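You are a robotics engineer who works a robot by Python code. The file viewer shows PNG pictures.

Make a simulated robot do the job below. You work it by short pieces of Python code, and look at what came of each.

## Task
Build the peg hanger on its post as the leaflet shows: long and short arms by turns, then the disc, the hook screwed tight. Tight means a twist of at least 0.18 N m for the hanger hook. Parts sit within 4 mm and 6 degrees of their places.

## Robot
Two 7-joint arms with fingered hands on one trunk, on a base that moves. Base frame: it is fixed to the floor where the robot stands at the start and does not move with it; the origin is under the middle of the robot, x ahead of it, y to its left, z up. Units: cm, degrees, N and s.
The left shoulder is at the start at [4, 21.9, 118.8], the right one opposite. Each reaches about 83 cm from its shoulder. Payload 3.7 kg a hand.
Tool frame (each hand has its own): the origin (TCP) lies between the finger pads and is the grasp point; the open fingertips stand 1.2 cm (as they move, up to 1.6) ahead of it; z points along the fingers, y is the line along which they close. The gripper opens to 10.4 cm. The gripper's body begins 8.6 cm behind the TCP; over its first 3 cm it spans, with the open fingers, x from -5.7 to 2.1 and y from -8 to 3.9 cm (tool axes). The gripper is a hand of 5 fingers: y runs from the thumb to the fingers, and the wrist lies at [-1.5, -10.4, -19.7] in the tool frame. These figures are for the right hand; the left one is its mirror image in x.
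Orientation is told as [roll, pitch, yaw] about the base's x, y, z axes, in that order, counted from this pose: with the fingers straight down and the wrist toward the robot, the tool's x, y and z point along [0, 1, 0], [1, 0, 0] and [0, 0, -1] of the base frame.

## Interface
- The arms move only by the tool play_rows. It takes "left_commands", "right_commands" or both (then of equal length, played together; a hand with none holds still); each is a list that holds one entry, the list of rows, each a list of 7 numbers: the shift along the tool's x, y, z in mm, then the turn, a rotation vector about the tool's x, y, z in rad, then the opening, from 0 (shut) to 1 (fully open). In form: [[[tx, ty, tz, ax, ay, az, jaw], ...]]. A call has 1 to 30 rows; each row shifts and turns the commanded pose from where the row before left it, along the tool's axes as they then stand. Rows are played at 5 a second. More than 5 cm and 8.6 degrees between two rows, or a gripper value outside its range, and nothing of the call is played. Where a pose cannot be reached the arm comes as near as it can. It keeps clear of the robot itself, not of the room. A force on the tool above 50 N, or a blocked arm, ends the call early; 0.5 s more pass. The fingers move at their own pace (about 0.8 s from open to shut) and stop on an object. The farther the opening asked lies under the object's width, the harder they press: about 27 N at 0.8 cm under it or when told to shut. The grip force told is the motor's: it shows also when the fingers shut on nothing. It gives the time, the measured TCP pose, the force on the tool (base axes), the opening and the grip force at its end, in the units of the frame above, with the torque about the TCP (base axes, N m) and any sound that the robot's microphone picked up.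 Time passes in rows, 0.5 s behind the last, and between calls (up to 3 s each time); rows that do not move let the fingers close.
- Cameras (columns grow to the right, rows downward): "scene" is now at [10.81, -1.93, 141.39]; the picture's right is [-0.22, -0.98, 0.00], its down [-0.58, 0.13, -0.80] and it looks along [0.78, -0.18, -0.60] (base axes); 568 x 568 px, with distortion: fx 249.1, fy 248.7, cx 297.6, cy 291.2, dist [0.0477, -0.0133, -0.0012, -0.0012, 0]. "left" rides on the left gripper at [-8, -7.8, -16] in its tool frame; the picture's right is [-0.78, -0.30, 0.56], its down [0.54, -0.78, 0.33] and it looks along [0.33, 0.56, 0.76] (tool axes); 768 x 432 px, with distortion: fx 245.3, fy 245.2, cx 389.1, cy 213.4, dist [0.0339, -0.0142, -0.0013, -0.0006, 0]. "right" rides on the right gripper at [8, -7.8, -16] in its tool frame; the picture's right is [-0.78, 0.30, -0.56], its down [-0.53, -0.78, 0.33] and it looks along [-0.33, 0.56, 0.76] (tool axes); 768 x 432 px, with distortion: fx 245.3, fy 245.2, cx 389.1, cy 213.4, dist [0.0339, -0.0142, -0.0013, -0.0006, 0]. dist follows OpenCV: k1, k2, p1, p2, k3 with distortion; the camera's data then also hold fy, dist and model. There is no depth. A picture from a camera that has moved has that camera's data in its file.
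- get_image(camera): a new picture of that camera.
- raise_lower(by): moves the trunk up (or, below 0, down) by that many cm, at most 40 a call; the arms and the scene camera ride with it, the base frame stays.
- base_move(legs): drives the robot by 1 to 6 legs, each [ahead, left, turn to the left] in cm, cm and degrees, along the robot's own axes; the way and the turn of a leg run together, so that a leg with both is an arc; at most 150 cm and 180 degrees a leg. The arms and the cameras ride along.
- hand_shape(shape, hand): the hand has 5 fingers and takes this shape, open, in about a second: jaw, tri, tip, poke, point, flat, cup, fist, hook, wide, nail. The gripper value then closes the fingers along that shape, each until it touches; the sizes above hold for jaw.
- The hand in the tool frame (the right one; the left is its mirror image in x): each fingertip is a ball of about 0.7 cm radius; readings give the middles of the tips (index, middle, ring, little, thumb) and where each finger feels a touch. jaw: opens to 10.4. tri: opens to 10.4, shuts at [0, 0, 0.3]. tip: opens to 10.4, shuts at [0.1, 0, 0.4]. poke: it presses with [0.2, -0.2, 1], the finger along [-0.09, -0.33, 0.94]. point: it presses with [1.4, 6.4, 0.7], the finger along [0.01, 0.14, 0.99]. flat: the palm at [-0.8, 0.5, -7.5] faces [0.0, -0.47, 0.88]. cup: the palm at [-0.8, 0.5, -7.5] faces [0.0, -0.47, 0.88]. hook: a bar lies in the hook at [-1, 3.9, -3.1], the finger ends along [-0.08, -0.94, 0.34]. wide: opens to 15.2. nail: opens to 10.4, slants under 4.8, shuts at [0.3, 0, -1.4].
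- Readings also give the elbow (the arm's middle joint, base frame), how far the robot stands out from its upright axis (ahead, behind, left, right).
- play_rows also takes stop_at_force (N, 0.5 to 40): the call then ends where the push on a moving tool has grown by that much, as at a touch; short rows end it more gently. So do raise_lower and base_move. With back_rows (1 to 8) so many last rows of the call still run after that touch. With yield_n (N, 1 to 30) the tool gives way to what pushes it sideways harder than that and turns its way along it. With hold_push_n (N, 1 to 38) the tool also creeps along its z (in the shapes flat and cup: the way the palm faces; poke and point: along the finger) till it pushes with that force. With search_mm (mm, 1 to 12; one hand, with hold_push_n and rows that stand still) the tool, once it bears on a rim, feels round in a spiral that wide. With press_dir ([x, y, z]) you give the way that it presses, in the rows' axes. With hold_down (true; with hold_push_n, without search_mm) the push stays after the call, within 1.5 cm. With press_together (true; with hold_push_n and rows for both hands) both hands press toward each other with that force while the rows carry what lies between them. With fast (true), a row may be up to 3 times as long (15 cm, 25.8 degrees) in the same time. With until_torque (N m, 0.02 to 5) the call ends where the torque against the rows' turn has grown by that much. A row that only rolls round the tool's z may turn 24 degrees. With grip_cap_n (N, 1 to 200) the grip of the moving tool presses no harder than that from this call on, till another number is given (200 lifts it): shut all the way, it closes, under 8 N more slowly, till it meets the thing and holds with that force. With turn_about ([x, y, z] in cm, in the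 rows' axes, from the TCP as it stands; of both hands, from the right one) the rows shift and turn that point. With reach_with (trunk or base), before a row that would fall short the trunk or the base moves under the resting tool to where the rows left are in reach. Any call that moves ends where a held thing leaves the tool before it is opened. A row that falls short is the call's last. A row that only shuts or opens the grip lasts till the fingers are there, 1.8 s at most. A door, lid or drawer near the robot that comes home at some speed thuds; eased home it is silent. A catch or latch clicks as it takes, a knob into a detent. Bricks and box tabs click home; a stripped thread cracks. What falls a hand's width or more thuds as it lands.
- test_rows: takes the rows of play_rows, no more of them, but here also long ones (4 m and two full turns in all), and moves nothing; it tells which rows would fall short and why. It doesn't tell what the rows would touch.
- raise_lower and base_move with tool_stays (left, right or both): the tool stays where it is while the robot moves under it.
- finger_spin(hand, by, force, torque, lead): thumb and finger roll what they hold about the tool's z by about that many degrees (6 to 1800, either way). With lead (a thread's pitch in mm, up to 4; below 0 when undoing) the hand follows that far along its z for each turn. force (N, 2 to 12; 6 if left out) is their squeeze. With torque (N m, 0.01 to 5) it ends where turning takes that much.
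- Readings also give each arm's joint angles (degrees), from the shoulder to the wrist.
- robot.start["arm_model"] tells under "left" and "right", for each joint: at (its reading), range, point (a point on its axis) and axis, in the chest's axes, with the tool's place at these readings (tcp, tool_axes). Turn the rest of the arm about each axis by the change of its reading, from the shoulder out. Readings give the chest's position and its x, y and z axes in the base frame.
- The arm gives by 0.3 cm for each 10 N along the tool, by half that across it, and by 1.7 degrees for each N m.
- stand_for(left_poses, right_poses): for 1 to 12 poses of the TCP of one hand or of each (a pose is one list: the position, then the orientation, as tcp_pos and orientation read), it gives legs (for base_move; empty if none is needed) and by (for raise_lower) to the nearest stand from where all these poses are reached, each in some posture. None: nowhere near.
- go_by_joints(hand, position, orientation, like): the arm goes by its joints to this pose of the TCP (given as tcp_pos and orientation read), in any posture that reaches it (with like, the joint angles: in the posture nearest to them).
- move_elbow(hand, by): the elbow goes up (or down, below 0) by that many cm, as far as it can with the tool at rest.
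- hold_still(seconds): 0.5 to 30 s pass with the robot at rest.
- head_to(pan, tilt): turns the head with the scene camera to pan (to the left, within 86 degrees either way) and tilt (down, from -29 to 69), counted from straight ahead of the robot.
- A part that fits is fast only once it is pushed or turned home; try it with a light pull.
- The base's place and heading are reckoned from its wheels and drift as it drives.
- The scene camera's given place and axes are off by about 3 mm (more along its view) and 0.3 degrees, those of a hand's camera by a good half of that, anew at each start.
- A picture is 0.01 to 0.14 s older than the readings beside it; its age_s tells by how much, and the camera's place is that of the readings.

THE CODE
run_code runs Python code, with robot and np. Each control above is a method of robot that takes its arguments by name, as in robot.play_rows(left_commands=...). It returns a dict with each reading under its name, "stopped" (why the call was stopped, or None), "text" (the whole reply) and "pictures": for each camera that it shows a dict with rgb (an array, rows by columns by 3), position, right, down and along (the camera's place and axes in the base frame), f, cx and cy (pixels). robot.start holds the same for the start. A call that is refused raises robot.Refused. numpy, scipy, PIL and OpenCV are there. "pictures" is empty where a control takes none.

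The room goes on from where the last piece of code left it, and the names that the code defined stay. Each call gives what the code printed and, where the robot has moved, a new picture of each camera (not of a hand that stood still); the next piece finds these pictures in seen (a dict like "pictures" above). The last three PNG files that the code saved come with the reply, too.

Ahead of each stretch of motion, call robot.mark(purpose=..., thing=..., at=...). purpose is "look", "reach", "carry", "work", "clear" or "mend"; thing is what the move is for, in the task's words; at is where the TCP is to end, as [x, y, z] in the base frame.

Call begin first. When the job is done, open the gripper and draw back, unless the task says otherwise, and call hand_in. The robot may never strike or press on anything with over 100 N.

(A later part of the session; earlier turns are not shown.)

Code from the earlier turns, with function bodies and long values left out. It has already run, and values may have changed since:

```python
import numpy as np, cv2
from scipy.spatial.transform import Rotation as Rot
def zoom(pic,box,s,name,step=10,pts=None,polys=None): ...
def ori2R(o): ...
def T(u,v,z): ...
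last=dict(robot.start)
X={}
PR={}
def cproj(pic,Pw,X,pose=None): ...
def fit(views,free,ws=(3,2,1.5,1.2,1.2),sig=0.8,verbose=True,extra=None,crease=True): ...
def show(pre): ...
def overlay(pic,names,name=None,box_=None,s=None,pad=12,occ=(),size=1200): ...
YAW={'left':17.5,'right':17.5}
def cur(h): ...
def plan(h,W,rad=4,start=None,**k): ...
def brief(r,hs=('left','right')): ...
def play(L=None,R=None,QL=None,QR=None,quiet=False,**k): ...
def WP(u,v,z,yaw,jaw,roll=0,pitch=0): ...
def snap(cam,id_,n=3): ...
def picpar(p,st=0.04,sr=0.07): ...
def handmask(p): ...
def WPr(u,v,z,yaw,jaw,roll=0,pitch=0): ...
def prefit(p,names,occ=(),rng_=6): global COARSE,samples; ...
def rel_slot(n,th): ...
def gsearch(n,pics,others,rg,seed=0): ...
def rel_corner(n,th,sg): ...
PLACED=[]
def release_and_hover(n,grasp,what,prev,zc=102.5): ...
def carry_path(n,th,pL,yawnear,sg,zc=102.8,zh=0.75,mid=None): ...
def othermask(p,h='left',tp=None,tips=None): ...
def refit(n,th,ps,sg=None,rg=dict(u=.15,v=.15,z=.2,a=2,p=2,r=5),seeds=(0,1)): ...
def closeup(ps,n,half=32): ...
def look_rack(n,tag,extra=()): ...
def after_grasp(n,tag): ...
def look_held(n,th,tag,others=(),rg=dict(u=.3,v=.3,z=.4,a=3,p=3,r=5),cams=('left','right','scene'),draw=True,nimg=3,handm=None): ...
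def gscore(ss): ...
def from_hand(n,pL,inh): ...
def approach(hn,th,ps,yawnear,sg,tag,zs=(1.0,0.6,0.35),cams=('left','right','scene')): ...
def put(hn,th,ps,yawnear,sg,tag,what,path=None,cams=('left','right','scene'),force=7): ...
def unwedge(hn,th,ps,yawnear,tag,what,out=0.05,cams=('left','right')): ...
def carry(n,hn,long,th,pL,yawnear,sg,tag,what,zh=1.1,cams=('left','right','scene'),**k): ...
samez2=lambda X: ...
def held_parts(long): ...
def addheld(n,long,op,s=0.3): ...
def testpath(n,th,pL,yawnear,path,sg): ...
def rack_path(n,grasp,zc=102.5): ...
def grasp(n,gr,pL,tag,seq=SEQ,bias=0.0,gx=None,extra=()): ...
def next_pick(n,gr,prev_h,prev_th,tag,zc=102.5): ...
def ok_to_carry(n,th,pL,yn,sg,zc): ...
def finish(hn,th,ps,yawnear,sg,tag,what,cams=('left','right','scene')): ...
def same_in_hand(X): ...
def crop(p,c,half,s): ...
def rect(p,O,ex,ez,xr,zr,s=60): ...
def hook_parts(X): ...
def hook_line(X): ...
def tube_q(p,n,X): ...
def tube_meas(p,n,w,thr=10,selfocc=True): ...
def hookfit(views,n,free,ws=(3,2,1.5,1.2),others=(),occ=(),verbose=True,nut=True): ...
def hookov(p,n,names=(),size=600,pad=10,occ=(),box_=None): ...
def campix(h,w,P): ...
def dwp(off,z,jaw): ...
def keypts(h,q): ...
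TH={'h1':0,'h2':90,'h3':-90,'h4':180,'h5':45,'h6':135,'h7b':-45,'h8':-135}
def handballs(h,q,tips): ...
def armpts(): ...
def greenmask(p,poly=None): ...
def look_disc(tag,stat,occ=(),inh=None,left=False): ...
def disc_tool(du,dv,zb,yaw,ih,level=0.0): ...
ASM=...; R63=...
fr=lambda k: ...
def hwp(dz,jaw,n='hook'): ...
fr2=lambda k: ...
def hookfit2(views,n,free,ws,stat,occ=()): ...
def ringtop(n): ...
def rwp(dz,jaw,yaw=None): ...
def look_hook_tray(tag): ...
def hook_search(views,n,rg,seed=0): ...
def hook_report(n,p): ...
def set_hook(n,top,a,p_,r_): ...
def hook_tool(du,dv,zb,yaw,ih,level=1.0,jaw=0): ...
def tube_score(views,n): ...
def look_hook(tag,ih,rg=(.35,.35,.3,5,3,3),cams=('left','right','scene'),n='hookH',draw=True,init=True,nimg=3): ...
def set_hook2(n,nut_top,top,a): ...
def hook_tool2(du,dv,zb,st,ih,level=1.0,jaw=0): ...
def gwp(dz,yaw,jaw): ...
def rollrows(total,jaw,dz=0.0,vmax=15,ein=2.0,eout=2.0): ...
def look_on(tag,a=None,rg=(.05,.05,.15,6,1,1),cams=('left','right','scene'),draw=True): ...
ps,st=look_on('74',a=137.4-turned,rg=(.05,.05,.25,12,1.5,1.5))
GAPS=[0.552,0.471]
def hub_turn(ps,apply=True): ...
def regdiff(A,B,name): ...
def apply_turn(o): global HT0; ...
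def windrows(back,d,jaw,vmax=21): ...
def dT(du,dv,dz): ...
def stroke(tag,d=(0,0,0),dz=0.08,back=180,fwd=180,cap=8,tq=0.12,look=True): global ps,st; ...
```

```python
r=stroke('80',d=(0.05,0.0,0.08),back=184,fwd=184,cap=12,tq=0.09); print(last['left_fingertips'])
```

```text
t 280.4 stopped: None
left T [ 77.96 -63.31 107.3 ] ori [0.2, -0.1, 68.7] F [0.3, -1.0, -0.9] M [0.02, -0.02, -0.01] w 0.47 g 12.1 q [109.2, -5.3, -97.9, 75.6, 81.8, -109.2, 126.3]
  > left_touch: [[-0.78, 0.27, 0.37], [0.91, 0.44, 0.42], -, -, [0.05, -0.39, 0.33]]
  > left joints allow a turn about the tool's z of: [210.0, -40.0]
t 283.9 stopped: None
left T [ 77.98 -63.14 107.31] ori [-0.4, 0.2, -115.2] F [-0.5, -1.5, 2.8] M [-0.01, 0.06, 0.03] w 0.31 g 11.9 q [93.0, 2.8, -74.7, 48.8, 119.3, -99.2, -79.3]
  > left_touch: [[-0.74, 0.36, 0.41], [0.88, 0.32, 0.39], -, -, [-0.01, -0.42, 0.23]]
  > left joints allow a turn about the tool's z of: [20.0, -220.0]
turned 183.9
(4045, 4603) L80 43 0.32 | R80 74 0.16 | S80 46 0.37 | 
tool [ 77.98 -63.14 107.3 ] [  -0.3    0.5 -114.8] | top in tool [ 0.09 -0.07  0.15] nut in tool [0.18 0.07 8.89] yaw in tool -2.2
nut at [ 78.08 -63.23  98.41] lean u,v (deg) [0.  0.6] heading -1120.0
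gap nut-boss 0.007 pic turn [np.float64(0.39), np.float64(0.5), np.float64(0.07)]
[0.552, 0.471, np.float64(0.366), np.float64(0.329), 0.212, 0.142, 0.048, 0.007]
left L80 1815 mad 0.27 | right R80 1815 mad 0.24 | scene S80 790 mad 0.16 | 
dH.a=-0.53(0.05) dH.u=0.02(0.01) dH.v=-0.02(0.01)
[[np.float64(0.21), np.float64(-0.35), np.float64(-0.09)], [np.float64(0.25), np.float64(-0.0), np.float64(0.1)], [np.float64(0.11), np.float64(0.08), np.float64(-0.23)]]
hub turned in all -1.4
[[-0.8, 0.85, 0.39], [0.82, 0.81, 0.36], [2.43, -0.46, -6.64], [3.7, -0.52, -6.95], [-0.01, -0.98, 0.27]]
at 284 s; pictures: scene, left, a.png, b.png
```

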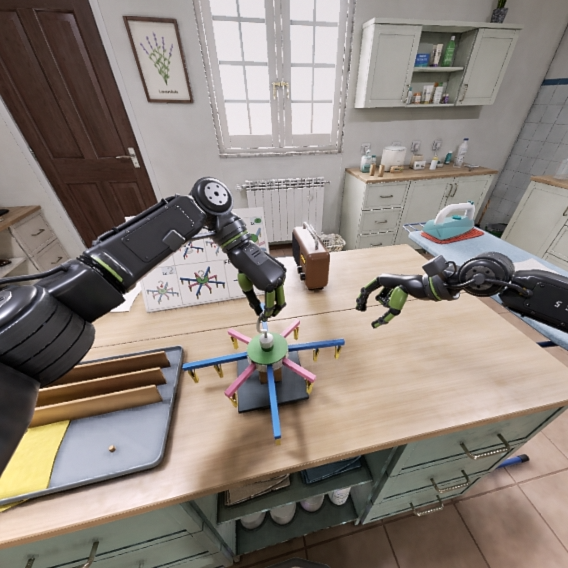

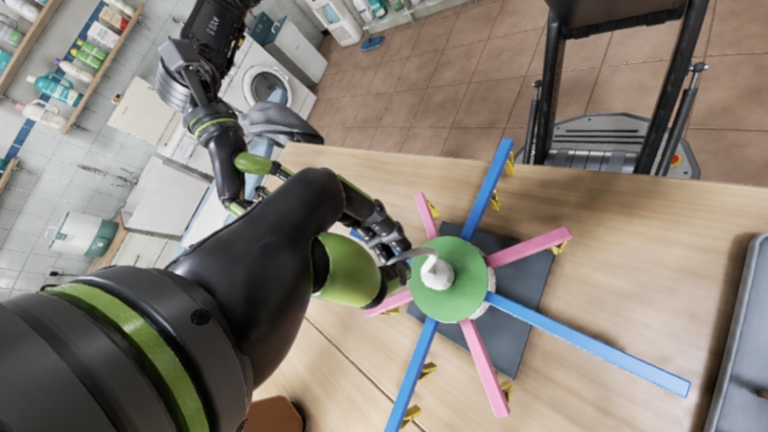

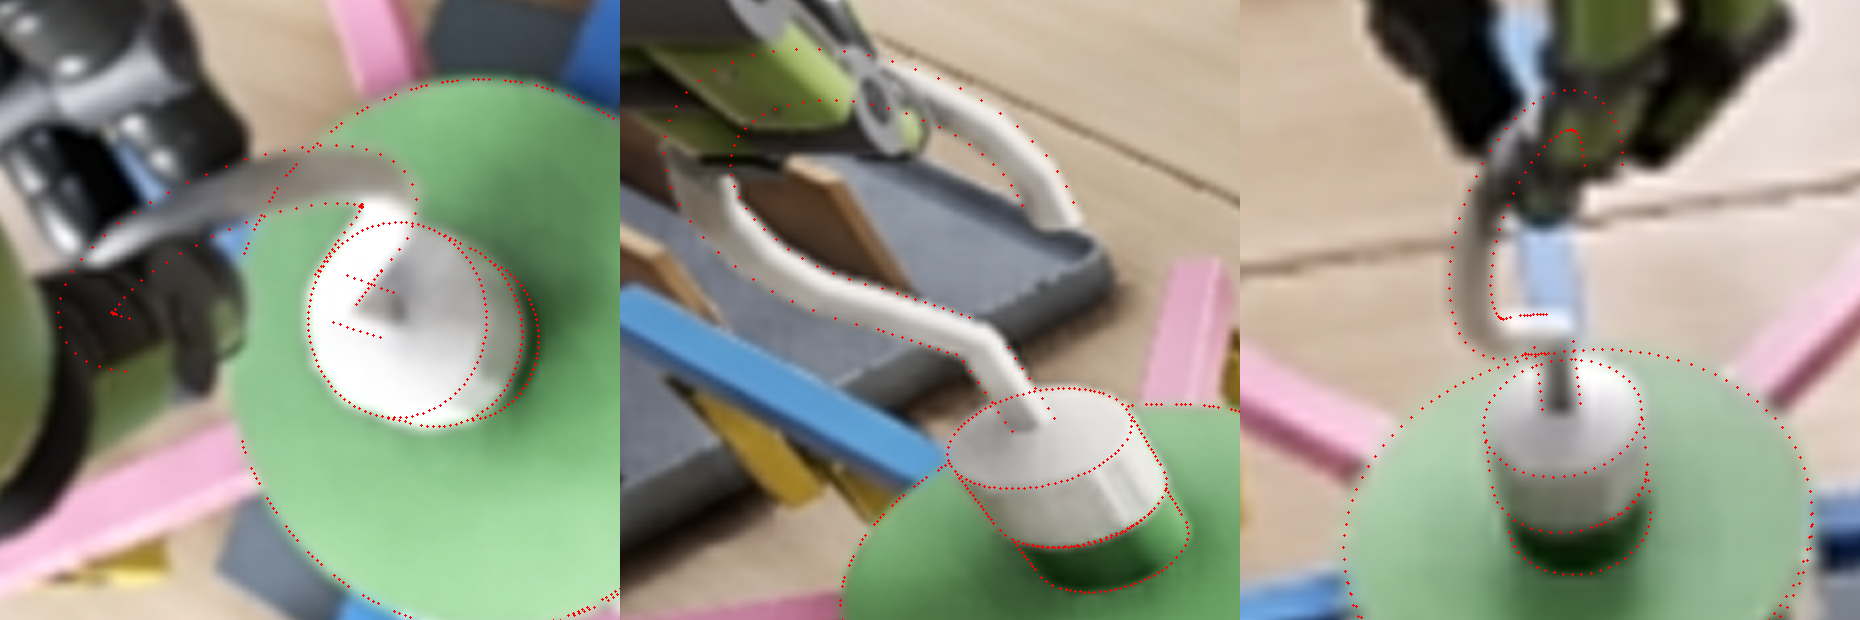

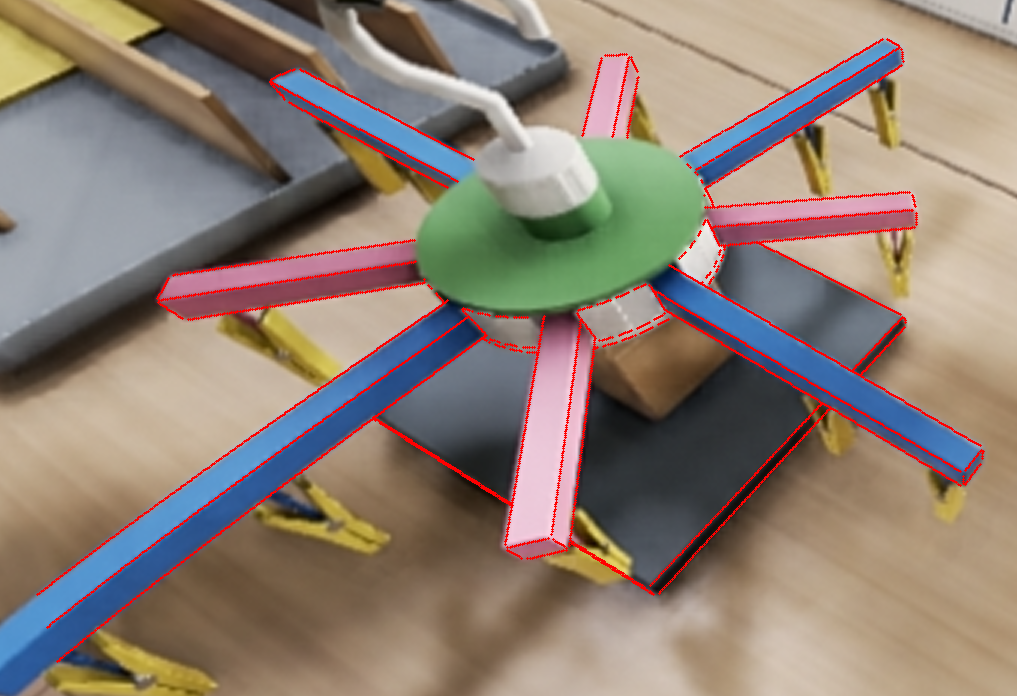

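```python
r=stroke('81',d=(0.05,-0.03,0.06),back=183,fwd=183,cap=12,tq=0.09); print(last['left_fingertips'])
```

```text
t 289.2 stopped: None
left T [ 78.02 -63.2  107.4 ] ori [0.2, -0.1, 67.8] F [0.3, 0.5, 0.4] M [0.02, 0.01, 0.01] w 0.22 g 11.9 q [108.8, -4.9, -97.4, 76.2, 80.9, -109.1, 125.6]
  > left_touch: [[-0.93, 0.07, 0.46], [0.8, 0.26, 0.32], -, -, [0.01, -0.57, 0.39]]
  > left joints allow a turn about the tool's z of: [200.0, -40.0]
t 292.8 stopped: None
left T [ 78.06 -63.32 107.37] ori [-0.2, -0.1, -115.1] F [0.0, 0.2, 2.6] M [-0.03, 0.0, 0.05] w 0.14 g 11.9 q [92.1, 2.5, -72.9, 48.6, 117.7, -99.6, -79.0]
  > left_touch: [[-0.99, 0.13, 0.59], [0.73, 0.08, 0.37], -, -, [0.03, -0.58, 0.41]]
  > left joints allow a turn about the tool's z of: [20.0, -220.0]
turned 182.9
(3666, 4288) L81 43 0.38 | R81 64 0.24 | S81 53 0.16 | 
tool [ 78.07 -63.3  107.43] [  -0.2    0.3 -115. ] | top in tool [ 0.05 -0.16  0.52] nut in tool [ 0.03 -0.05  9.25] yaw in tool -179.3
nut at [ 78.14 -63.23  98.18] lean u,v (deg) [0.6 0. ] heading -1303.2
gap nut-boss -0.224 pic turn [np.float64(-0.01), np.float64(0.02), np.float64(-0.26)]
[0.552, 0.471, np.float64(0.366), np.float64(0.329), 0.212, 0.142, 0.048, 0.007, -0.224]
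left L81 1731 mad 0.34 | right R81 1636 mad 0.46 | scene S81 778 mad 0.24 | 
dH.a=0.23(0.05) dH.u=0.07(0.01) dH.v=0.02(0.01)
[[np.float64(0.1), np.float64(-0.36), np.float64(-0.04)], [np.float64(0.02), np.float64(-0.29), np.float64(0.22)], [np.float64(0.05), np.float64(0.04), np.float64(-0.13)]]
hub turned in all -1.16
[[-1.01, 0.64, 0.5], [0.9, 0.59, 0.31], [2.47, -0.48, -6.61], [3.69, -0.45, -7.12], [-0.04, -1.14, 0.27]]
at 293 s; pictures: scene, a.png, b.png
```

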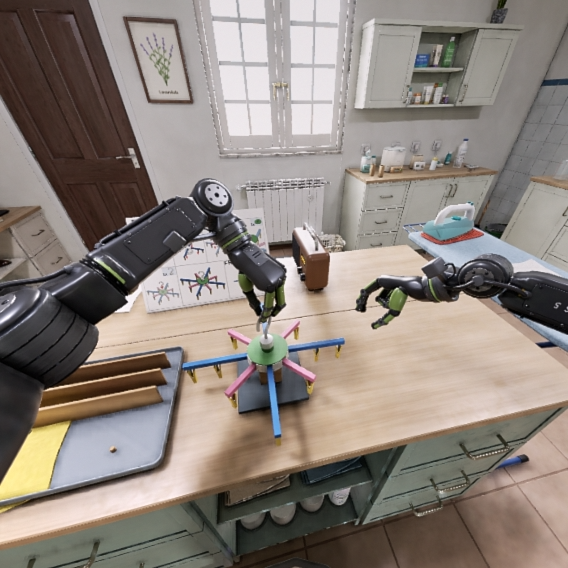

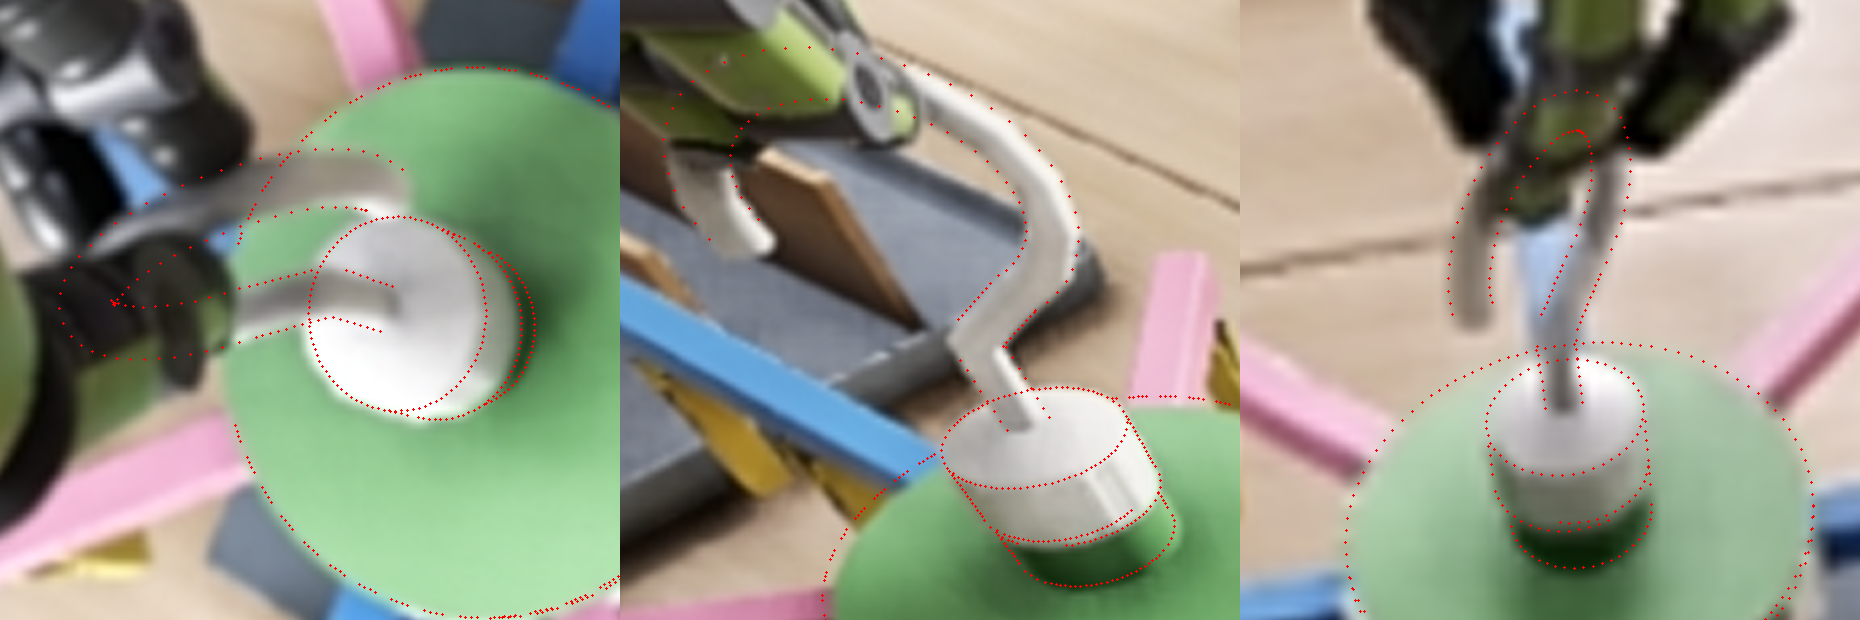

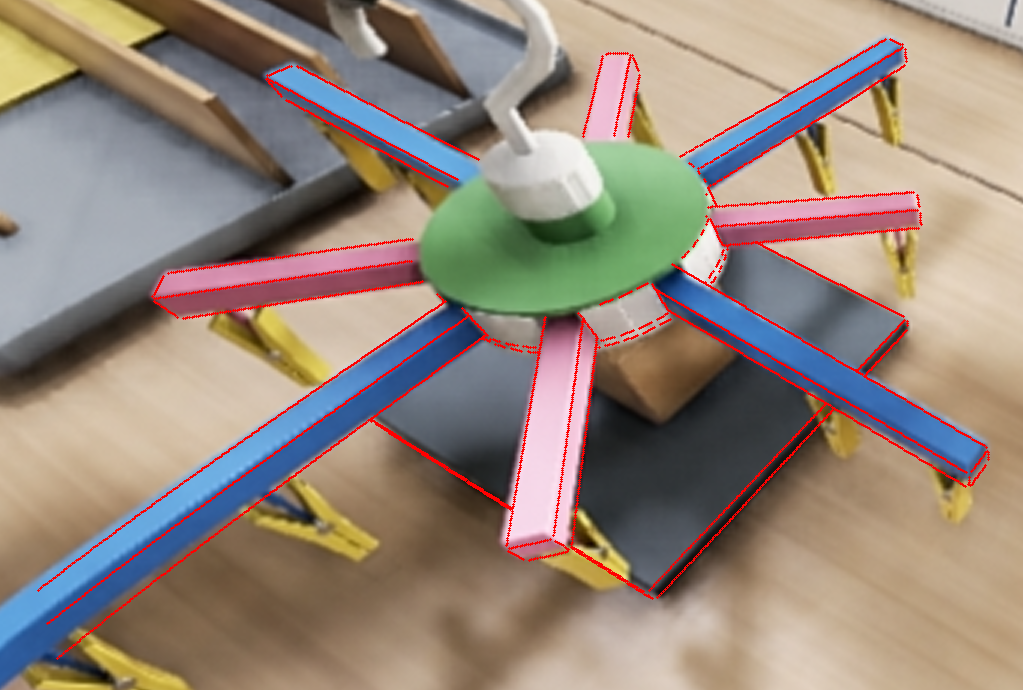

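```python
def refit_all(ps,rgp=3):
    ids=[p['id'] for p in ps]
    for p in ps:
        for k in 'xyz': PR[f"{p['id']}.t{k}"]=(0.15 if k=='z' else 0,0.1); PR[f"{p['id']}.r{k}"]=(0,0.12)
    for n in PLACED:
        gsearch(n,ps,['hub','disc']+PLACED,dict(a=1.5,p=rgp))
        for k,s in (('u',.04),('v',.04),('z',.08),('a',2),('p',2),('r',1)): PR[f'{n}.{k}']=(X[f'{n}.{k}'],s)
    for k,s in (('u',.1),('v',.1),('z',.15),('p',1),('r',1)): PR['disc.'+k]=(X['disc.'+k],s)
    for k,s in (('u',.03),('v',.03),('z',.03),('a',1)): PR['hub.'+k]=(X['hub.'+k],s)
    fit([(p,ASM,['hookS']) for p in ps],lambda k:k.split('.')[0] in ids+PLACED+['disc'] or k in('hub.u','hub.v','hub.z','hub.a'),ws=(2,1.5,1.2,1.2))
    for n,th in TH.items(): rel_slot(n,th)
    show('hub.'); show('disc.'); print('disc over hub',round(X['disc.z']-X['hub.z'],3))
refit_all(ps)
ids=[p['id'] for p in ps]; hookfit2(ps,'hookS',lambda k:k.split('.')[0]=='hookS',(1.5,1.2),{}); st,_=hook_report('hookS',ps[0]); print('gap',X['hookS.z']-X['disc.z']-X['dH'])
overlay(ps[1],ASM,'b.png',occ=['hookS'],size=1300)
```

```text
left L81 2034 mad 0.20 | right R81 2004 mad 0.17 | scene S81 902 mad 0.16 | 
h1: head bottom radial -0.060 side -0.069 above -1.760; yaw 0.08 pitch 1.93 roll 0.47
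h2: head bottom radial -0.058 side -0.008 above -1.845; yaw 0.28 pitch 0.92 roll 1.27
h3: head bottom radial 0.002 side -0.030 above -1.766; yaw 0.01 pitch 0.05 roll -4.01
h4: head bottom radial -0.033 side 0.009 above -1.678; yaw 0.03 pitch -0.08 roll 0.31
h5: head bottom radial -0.071 side 0.019 above -1.807; yaw 0.14 pitch 1.65 roll 1.29
h6: head bottom radial -0.069 side 0.020 above -1.682; yaw -0.06 pitch 0.89 roll 1.49
h7b: head bottom radial -0.025 side -0.001 above -1.716; yaw -0.28 pitch 0.91 roll -0.60
h8: head bottom radial -0.011 side -0.013 above -1.656; yaw 0.07 pitch -0.38 roll -1.14
hub.u=78.14(0.01) hub.v=-63.21(0.01) hub.z=96.77(0.02) hub.a=-2.29(0.27)
disc.u=78.15(0.01) disc.v=-63.28(0.01) disc.z=96.78(0.02) disc.a=42.79(0.01) disc.p=0.66(0.25) disc.r=0.16(0.25)
disc over hub 0.01
L81 44 0.36 | R81 66 0.25 | S81 53 0.18 | 
tool [ 78.14 -63.25 107.46] [-2.000e-01  1.000e-01 -1.151e+02] | top in tool [ 0.05 -0.22  0.38] nut in tool [ 0.06 -0.05  9.11] yaw in tool -180.0
nut at [ 78.2  -63.21  98.35] lean u,v (deg) [0.9 0.5] heading -1302.5
gap -0.03608127422739038
at 293 s; pictures: b.png
```

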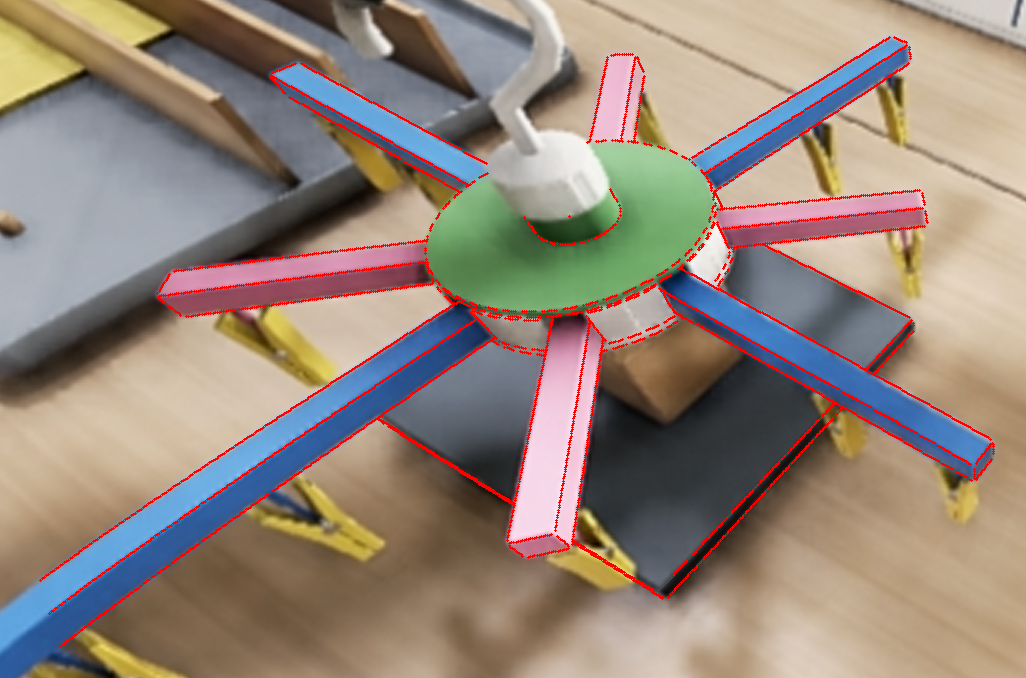

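```python
y0=cur('left')[5]; rb=windrows(182,dT(-0.03,0,-0.07),0.5); rb[-1][6]=0.25
r=play(L=[[0,0,0,0,0,0,0.5]]+rb+[[0,0,0,0,0,0,0.0]],grip_cap_n=24,quiet=True); YAW['left']=y0+182; brief(r,['left']); print(last['left_fingertips'])
if not r['stopped']:
    y1=cur('left')[5]; a_=X['hookS.a']
    r=play(L=rollrows(182,0,0.03,vmax=8,ein=2,eout=2),until_torque=0.10,quiet=True); YAW['left']=y1-90; brief(r,['left']); print(last['left_fingertips'])
    turned=y1-cur('left')[5]; print('turned',round(turned,1))
    ps,st=look_on('82',a=a_-turned+5,rg=(.08,.08,.15,25,1,1))
```

```text
t 298.6 stopped: None
left T [ 78.17 -63.29 107.14] ori [0.2, -0.4, 66.8] F [1.1, 0.5, 0.5] M [0.1, -0.02, 0.0] w 0.01 g 24.3 q [110.0, -5.0, -99.4, 76.5, 82.1, -107.3, 125.2]
  > left_touch: [[-1.14, -0.05, 0.42], [1.3, 0.11, 0.37], -, -, [-0.01, -0.59, 0.28]]
  > left joints allow a turn about the tool's z of: [200.0, -40.0]
[[-1.2, 0.33, 0.36], [1.34, 0.48, 0.3], [2.58, -0.69, -6.04], [3.5, -0.82, -6.68], [-0.04, -1.14, 0.27]]
t 301.2 stopped: stopped in row 8 (left hand): the torque grew by the amount asked; the commanded pose is now the measured one
left T [ 78.13 -63.31 107.1 ] ori [0.4, -0.2, 19.2] F [1.1, 1.2, 0.4] M [0.05, -0.07, 0.12] w 0.01 g 23.6 q [109.8, 10.6, -96.9, 97.0, 71.5, -83.9, 90.2]
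  > left_touch: [[-0.99, 0.28, 0.49], [0.67, 0.0, 0.31], -, -, [-0.03, -0.6, 0.12]]
  > left joints allow a turn about the tool's z of: [150.0, -90.0]
  > stopped in row 8 (left hand): the torque grew by the amount asked; the commanded pose is now the measured one
[[-0.89, 0.77, 0.47], [0.84, 0.39, 0.34], [2.65, -0.37, -6.63], [3.73, -0.55, -7.06], [-0.17, -1.03, 0.31]]
turned 47.6
(2869, 4383) L82 51 0.47 | R82 57 0.28 | S82 73 0.33 | 
tool [ 78.35 -63.25 107.18] [ 0.2  0.2 19.9] | top in tool [-0.01 -0.19  0.06] nut in tool [ 0.   -0.19  8.8 ] yaw in tool -12.0
nut at [ 78.13 -63.23  98.38] lean u,v (deg) [ 0.2 -0.4] heading -1335.6
gap nut-boss -0.003 pic turn [np.float64(0.63), np.float64(0.54), np.float64(0.52)]
at 301 s; pictures: scene, left, a.png
```

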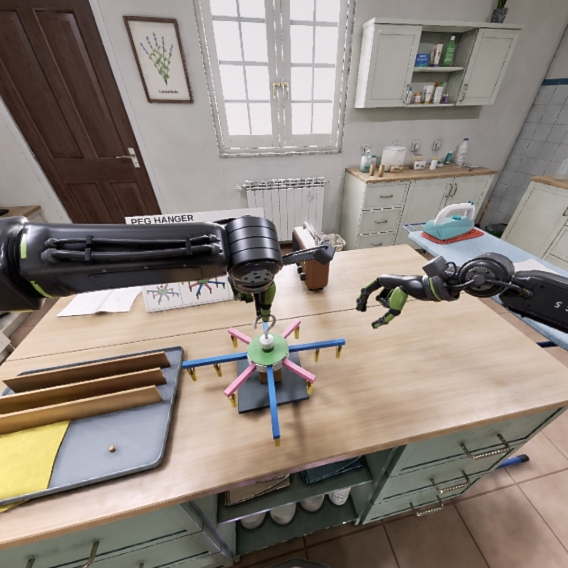

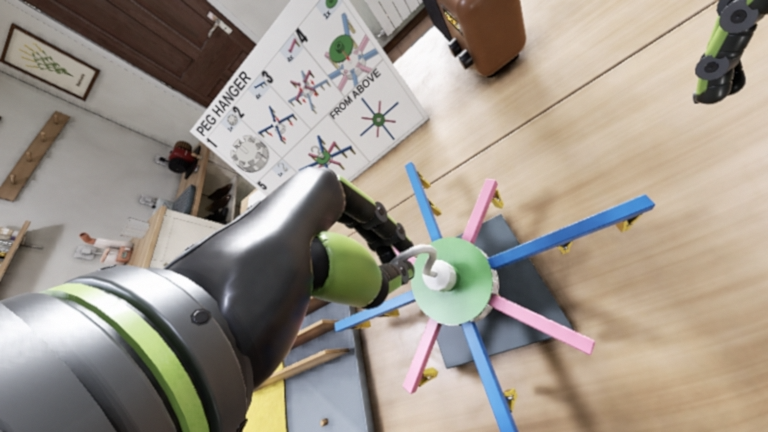

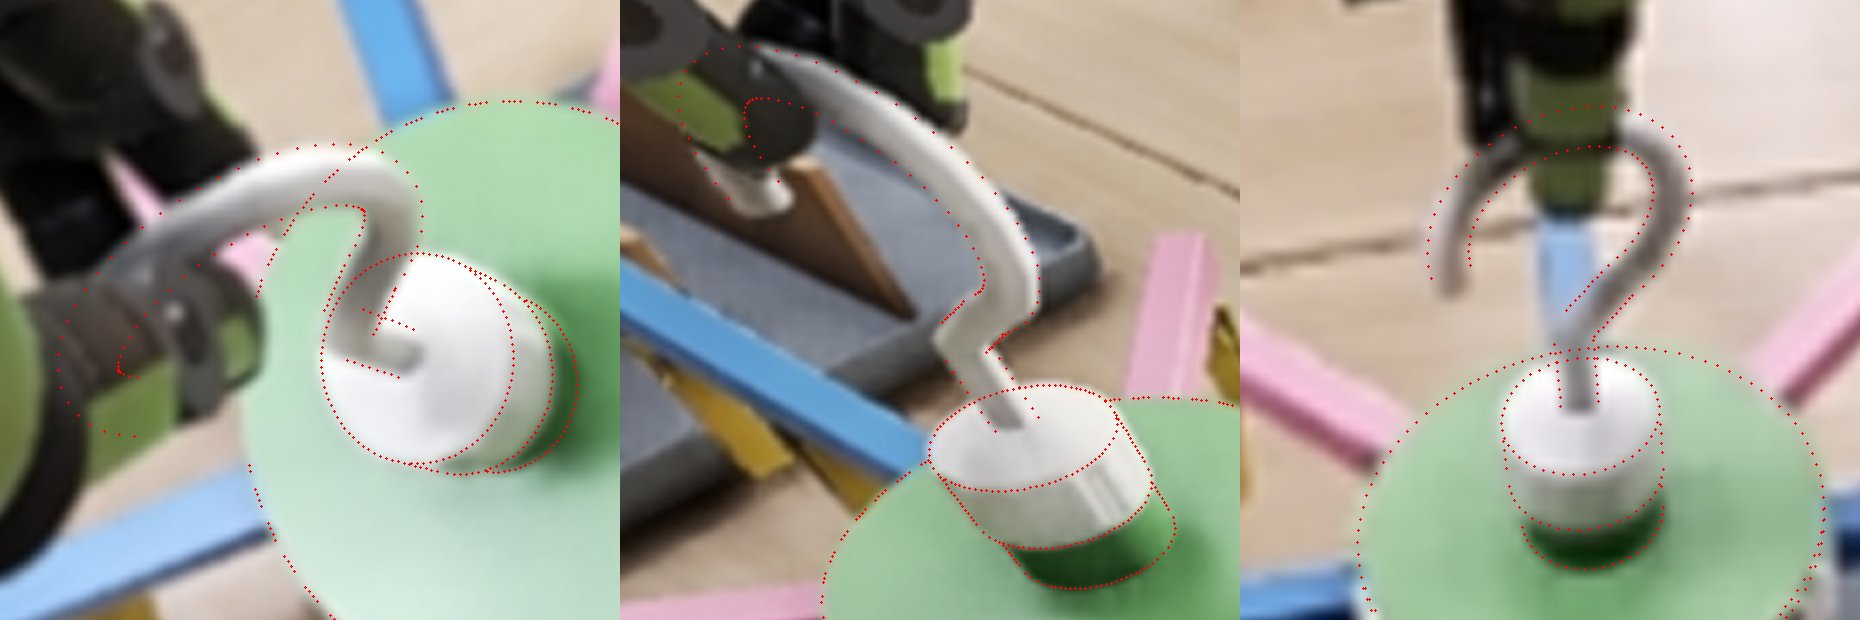

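```python
robot.mark(purpose='work',thing='hook',at=cur('left')[:3].round(1).tolist())
y1=cur('left')[5]; a_=X['hookS.a']
r=play(L=[[0,0,0,0,0,float(np.radians(2.0)),0.0]]*24,until_torque=0.14,quiet=True); brief(r,['left']); print(last['left_fingertips'], r.get('heard'))
turned=y1-cur('left')[5]; print('turned',round(turned,1))
ps,st=look_on('83',a=a_-turned/2,rg=(.08,.08,.15,25,1,1)); o=hub_turn(ps); regdiff(R63,ps[1],'c.png')
```

```text
t 304.1 stopped: stopped in row 7 (left hand): the torque grew by the amount asked; the commanded pose is now the measured one
left T [ 78.14 -63.3  107.14] ori [0.6, -0.7, 7.4] F [0.5, -2.0, 0.1] M [0.04, -0.08, 0.22] w 0.01 g 24.0 q [108.5, 14.5, -95.7, 99.6, 70.3, -77.7, 79.2]
  > left_touch: [[-1.02, 0.44, 0.55], [0.73, -0.13, 0.26], -, -, [-0.02, -0.59, 0.24]]
  > left joints allow a turn about the tool's z of: [140.0, -100.0]
  > stopped in row 7 (left hand): the torque grew by the amount asked; the commanded pose is now the measured one
[[-0.87, 0.79, 0.52], [1.07, 0.38, 0.27], [2.65, -0.37, -6.63], [3.73, -0.55, -7.06], [-0.08, -1.04, 0.32]] None
turned 11.8
(3775, 3994) L83 50 0.36 | R83 31 0.27 | S83 73 0.33 | 
tool [ 78.35 -63.32 107.2 ] [ 0.7 -0.2  7.9] | top in tool [ 0.07 -0.19  0.08] nut in tool [-0.04 -0.25  8.82] yaw in tool -15.5
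nut at [ 78.14 -63.23  98.39] lean u,v (deg) [ 0.2 -0.1] heading -1343.9
gap nut-boss -0.001 pic turn [np.float64(0.44), np.float64(0.35), np.float64(0.26)]
left L83 1740 mad 0.29 | right R83 1840 mad 0.22 | scene S83 812 mad 0.24 | 
dH.a=-0.47(0.05) dH.u=-0.03(0.01) dH.v=0.02(0.01)
[[np.float64(-0.01), np.float64(0.28), np.float64(-0.03)], [np.float64(-0.32), np.float64(0.64), np.float64(-0.02)], [np.float64(-0.03), np.float64(0.1), np.float64(0.01)]]
plate near [-0.59 -0.34]; plate right [-0.51 -0.21]; long -90 tip [-3.73  0.52]; long 0 tip [ 1.77 -2.55]; long 180 tip [37.97 -9.2 ]; short -135 [-7.93 -1.58]; short -45 [-0.53 -1.04]; tray corner [-0.53 -0.2 ]; leaflet corner [-0.59 -0.34]; leaflet left [-0.03 -0.11]; radio [-0.18 -0.23]; rail [-0.59 -0.16]; tray edge [-0.3  -0.24];
at 304 s; pictures: scene, left, a.png, b.png
```

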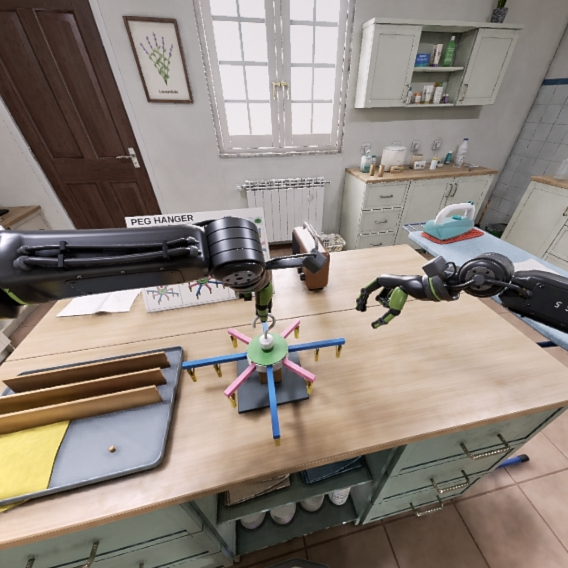

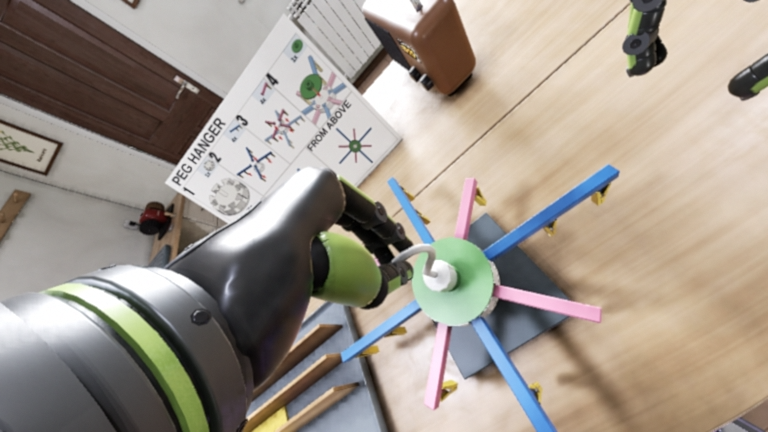

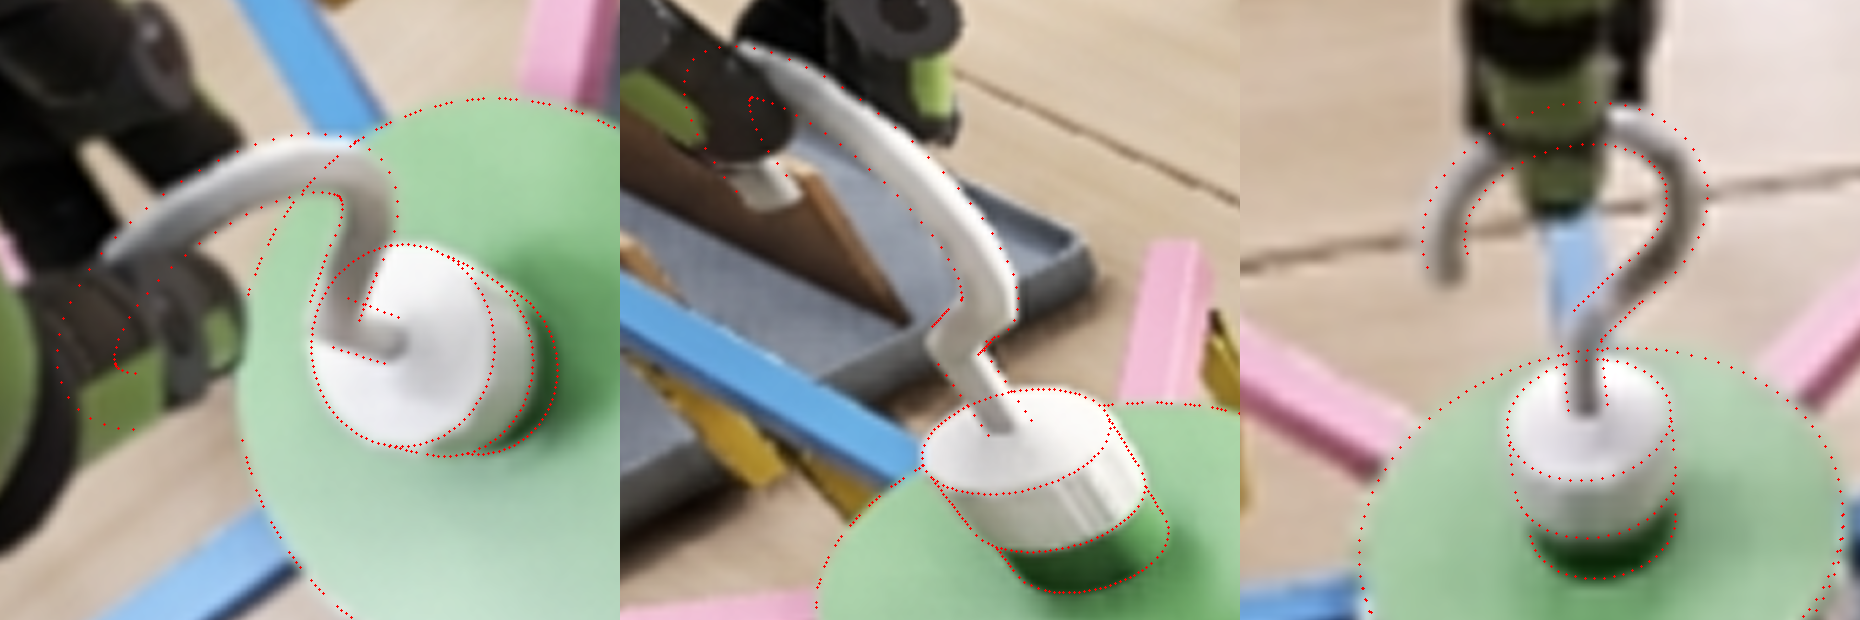

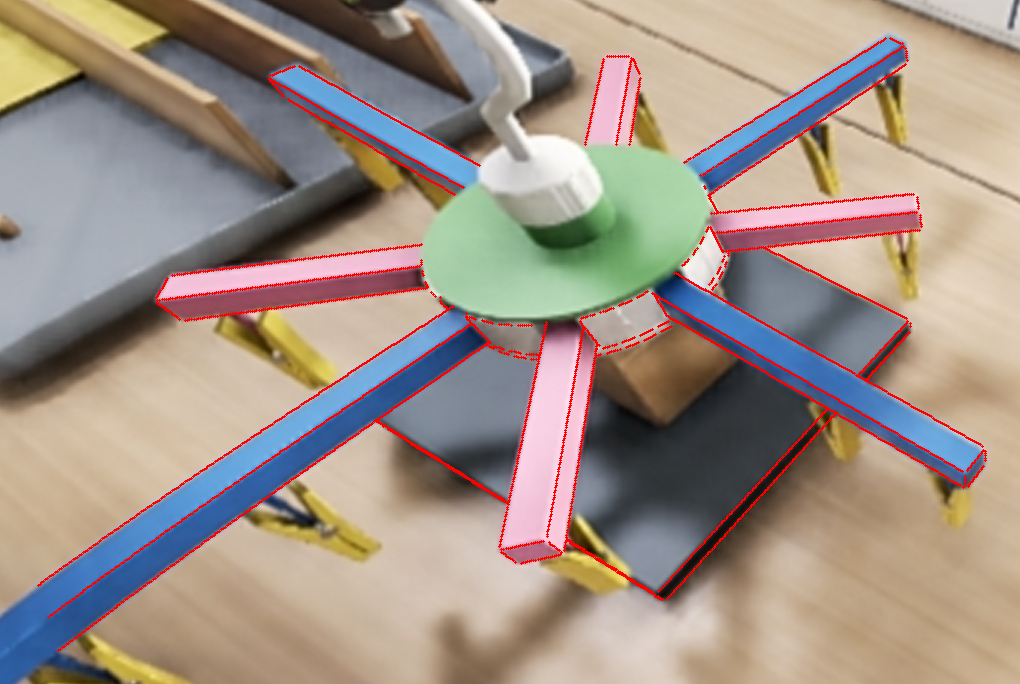

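```python
y1=cur('left')[5]; a_=X['hookS.a']
r=play(L=[[0,0,0,0,0,float(np.radians(1.2)),0.0]]*5+[[0,0,0,0,0,0,0.0]]*2,until_torque=0.10,quiet=True); brief(r,['left']); print(last['left_fingertips'], r.get('heard'))
turned=y1-cur('left')[5]; print('turned',round(turned,1)); print([l for l in r['text'].split('\n') if 'mean' in l or 'torque' in l or 'heard' in l])
apply_turn(o); ps,st=look_on('84',a=a_-turned*0.7,rg=(.08,.08,.1,8,1,1))
```

```text
t 306.3 stopped: None
left T [ 78.17 -63.31 107.11] ori [0.2, -0.4, 1.6] F [1.7, -1.9, 0.5] M [0.03, -0.07, 0.37] w 0.01 g 24.0 q [107.5, 16.3, -94.8, 100.0, 70.8, -74.3, 72.9]
  > left_mean force: [0.43, -2.76, 0.19]
  > left_touch: [[-1.19, 0.37, 0.41], [0.81, -0.16, 0.4], -, -, [0.1, -0.6, 0.23]]
  > right_mean force: [-0.08, 0.05, 0.2]
  > left joints allow a turn about the tool's z of: [140.0, -110.0]
[[-1.05, 0.76, 0.41], [0.92, 0.39, 0.37], [2.65, -0.37, -6.63], [3.73, -0.55, -7.06], [-0.05, -1.06, 0.34]] None
turned 5.8
['left_mean force: [0.43, -2.76, 0.19]', 'left_ft_torque: [0.03, -0.07, 0.37]', 'right_mean force: [-0.08, 0.05, 0.2]', 'right_ft_torque: [0.0, -0.02, -0.01]']
hub turned in all -1.63
(3408, 3751) L84 53 0.44 | R84 27 0.45 | S84 71 0.29 | 
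tool [ 78.34 -63.3  107.15] [ 0.4 -0.1  1.8] | top in tool [ 0.05 -0.27  0.07] nut in tool [-0.01 -0.23  8.81] yaw in tool -16.8
nut at [ 78.14 -63.19  98.34] lean u,v (deg) [-0.3 -0. ] heading -1348.8
gap nut-boss -0.046 pic turn [np.float64(0.19), np.float64(0.02), np.float64(0.03)]
at 306 s; pictures: scene, left, a.png
```

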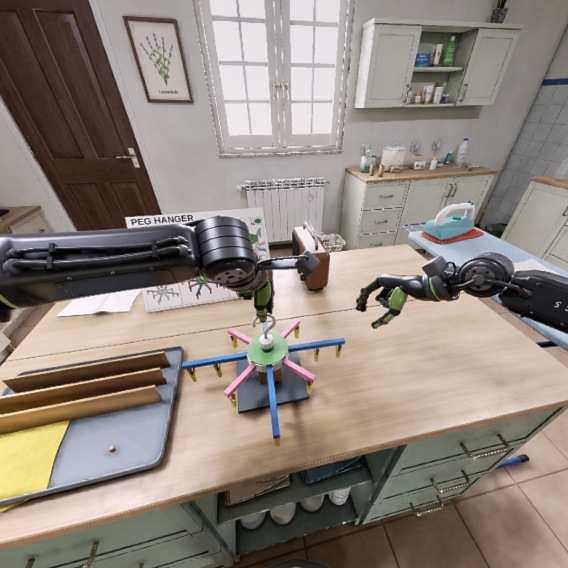

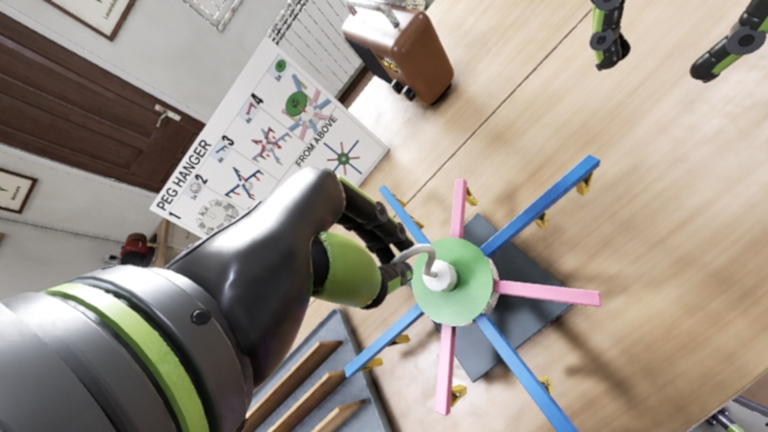

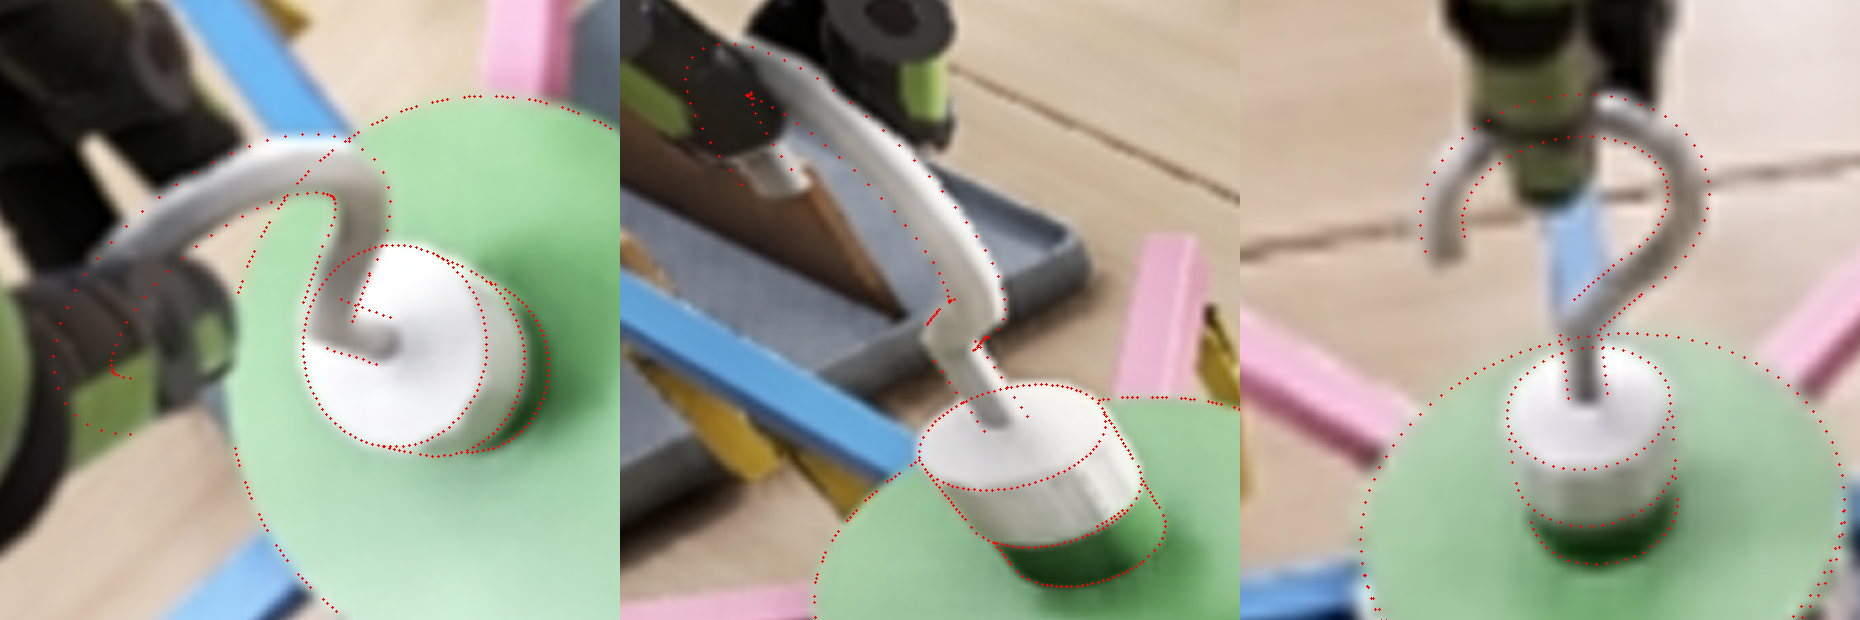

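```python
stL=cur('left'); stL[6]=0.55; w0=stL.copy(); w0[2]=112.5; wl=WP(67,-41,112,-35,0.7)
stR=cur('right'); wr=WPr(73,-95,107,5,0.7,25,0)
rowsL,QL=plan('left',[w0,wl],3,start=stL,v=3.5); rowsR,QR=plan('right',[wr],3,start=stR,n=len(QL))
t_=robot.test_rows(left_commands=[rowsL],right_commands=[rowsR]); print(t_['text'][:200])
if 'every row' in t_['text']:
    robot.mark(purpose='clear',thing='hook',at=wl[:3].round(1).tolist())
    r=play(L=[[0,0,0,0,0,0,0.55]],quiet=True); print('opened',r['left_grip_width'],r.get('left_touch'),r['left_contact_force'],r['left_ft_torque'],r.get('heard'))
    r=play(L=rowsL,R=rowsR,QL=QL,QR=QR); print(r.get('heard'))
    ps=[]
    for c in ('left','right','scene'):
        p=snap(c,c[0].upper()+'85',5); picpar(p,0.1,0.12)
        if c!='scene': handmask(p)
        print(prefit(p,ASM,['hookS'],4),end=' '); ps.append(p)
    refit_all(ps,2)
    print(hook_search(ps,'hookS',(.15,.15,.1,6,1,1)))
    for k in 'uvzapr': PR['hookS.'+k]=(X['hookS.'+k],0.2 if k in 'uvz' else 3)
    hookfit2(ps,'hookS',lambda k:k.split('.')[0]=='hookS',(1.5,1.2),{}); show('hookS'); print('gap',X['hookS.z']-X['disc.z']-X['dH'])
    for p,f,hh,s in zip(ps,('a.png','b.png','c.png'),(170,170,100),(3,3,5)):
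        c=cproj(p,T(78,-63.2,97),X)[0].astype(int); zoom(p,(c[0]-hh,c[1]-int(hh*.8),c[0]+hh,c[1]+int(hh*.8)),s,f,step=0)
```

```text
every row is in reach
left fingertips at the last pose, as now bent (base frame): [[76.8, -20.1, 111.6], [77.0, -18.2, 111.7], [76.8, -16.4, 118.7], [77.0, -15.3, 119.1], [75.3, -18.6, 111.8]]
right f
opened 5.68 None [-0.3, 0.3, 0.3] [0.0, 0.03, 0.04] None
t 311.0 stopped: None
left T [ 67.08 -40.76 112.32] ori [0.2, 0.2, -17.9] F [0.8, -0.5, -0.3] M [0.0, 0.01, -0.02] w 7.22 g 0.1 q [110.9, 67.0, -82.8, 129.1, 94.8, -73.0, 31.0]
right T [ 73.04 -94.86 107.08] ori [25.0, -2.1, 22.0] F [0.6, 0.5, 0.3] M [0.0, 0.05, 0.01] w 7.06 g 0.1 q [94.4, 90.0, -84.0, 107.9, -74.0, 56.0, -161.5]
  > left joints allow a turn about the tool's z of: [190.0, -160.0]
  > right joints allow a turn about the tool's z of: [180.0, 0.0]
None
[1.  0.5] [-0.5  0.5] [0.  0.5] left L85 1534 mad 0.17 | right R85 1870 mad 0.13 | scene S85 950 mad 0.16 | 
h1: head bottom radial 0.011 side -0.059 above -1.742; yaw -0.10 pitch 0.65 roll 0.40
h2: head bottom radial -0.012 side -0.055 above -1.859; yaw 0.18 pitch 0.31 roll 1.72
h3: head bottom radial -0.022 side -0.007 above -1.846; yaw -0.26 pitch 0.47 roll -3.96
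h4: head bottom radial -0.109 side -0.029 above -1.739; yaw -0.03 pitch 0.78 roll 0.73
h5: head bottom radial 0.002 side -0.010 above -1.769; yaw 0.11 pitch 0.40 roll 0.90
h6: head bottom radial -0.092 side -0.010 above -1.719; yaw 0.21 pitch 0.74 roll 1.32
h7b: head bottom radial 0.004 side 0.046 above -1.753; yaw 0.02 pitch 0.74 roll -0.54
h8: head bottom radial -0.073 side -0.037 above -1.737; yaw -0.20 pitch 0.72 roll -1.51
hub.u=78.06(0.02) hub.v=-63.20(0.02) hub.z=96.76(0.02) hub.a=-2.68(0.30)
disc.u=78.03(0.02) disc.v=-63.30(0.02) disc.z=96.77(0.02) disc.a=42.79(0.01) disc.p=0.08(0.27) disc.r=0.33(0.25)
disc over hub 0.016
(5485, 5984)
L85 93 0.31 | R85 53 0.14 | S85 94 0.41 | 
hookS.u=78.03(0.02) hookS.v=-63.22(0.02) hookS.z=98.41(0.01) hookS.a=-1350.74(0.28) hookS.p=-0.11(0.21) hookS.r=0.19(0.14)
gap 0.03116534433980611
at 311 s; pictures: scene, right, left, a.png, b.png, c.png
```

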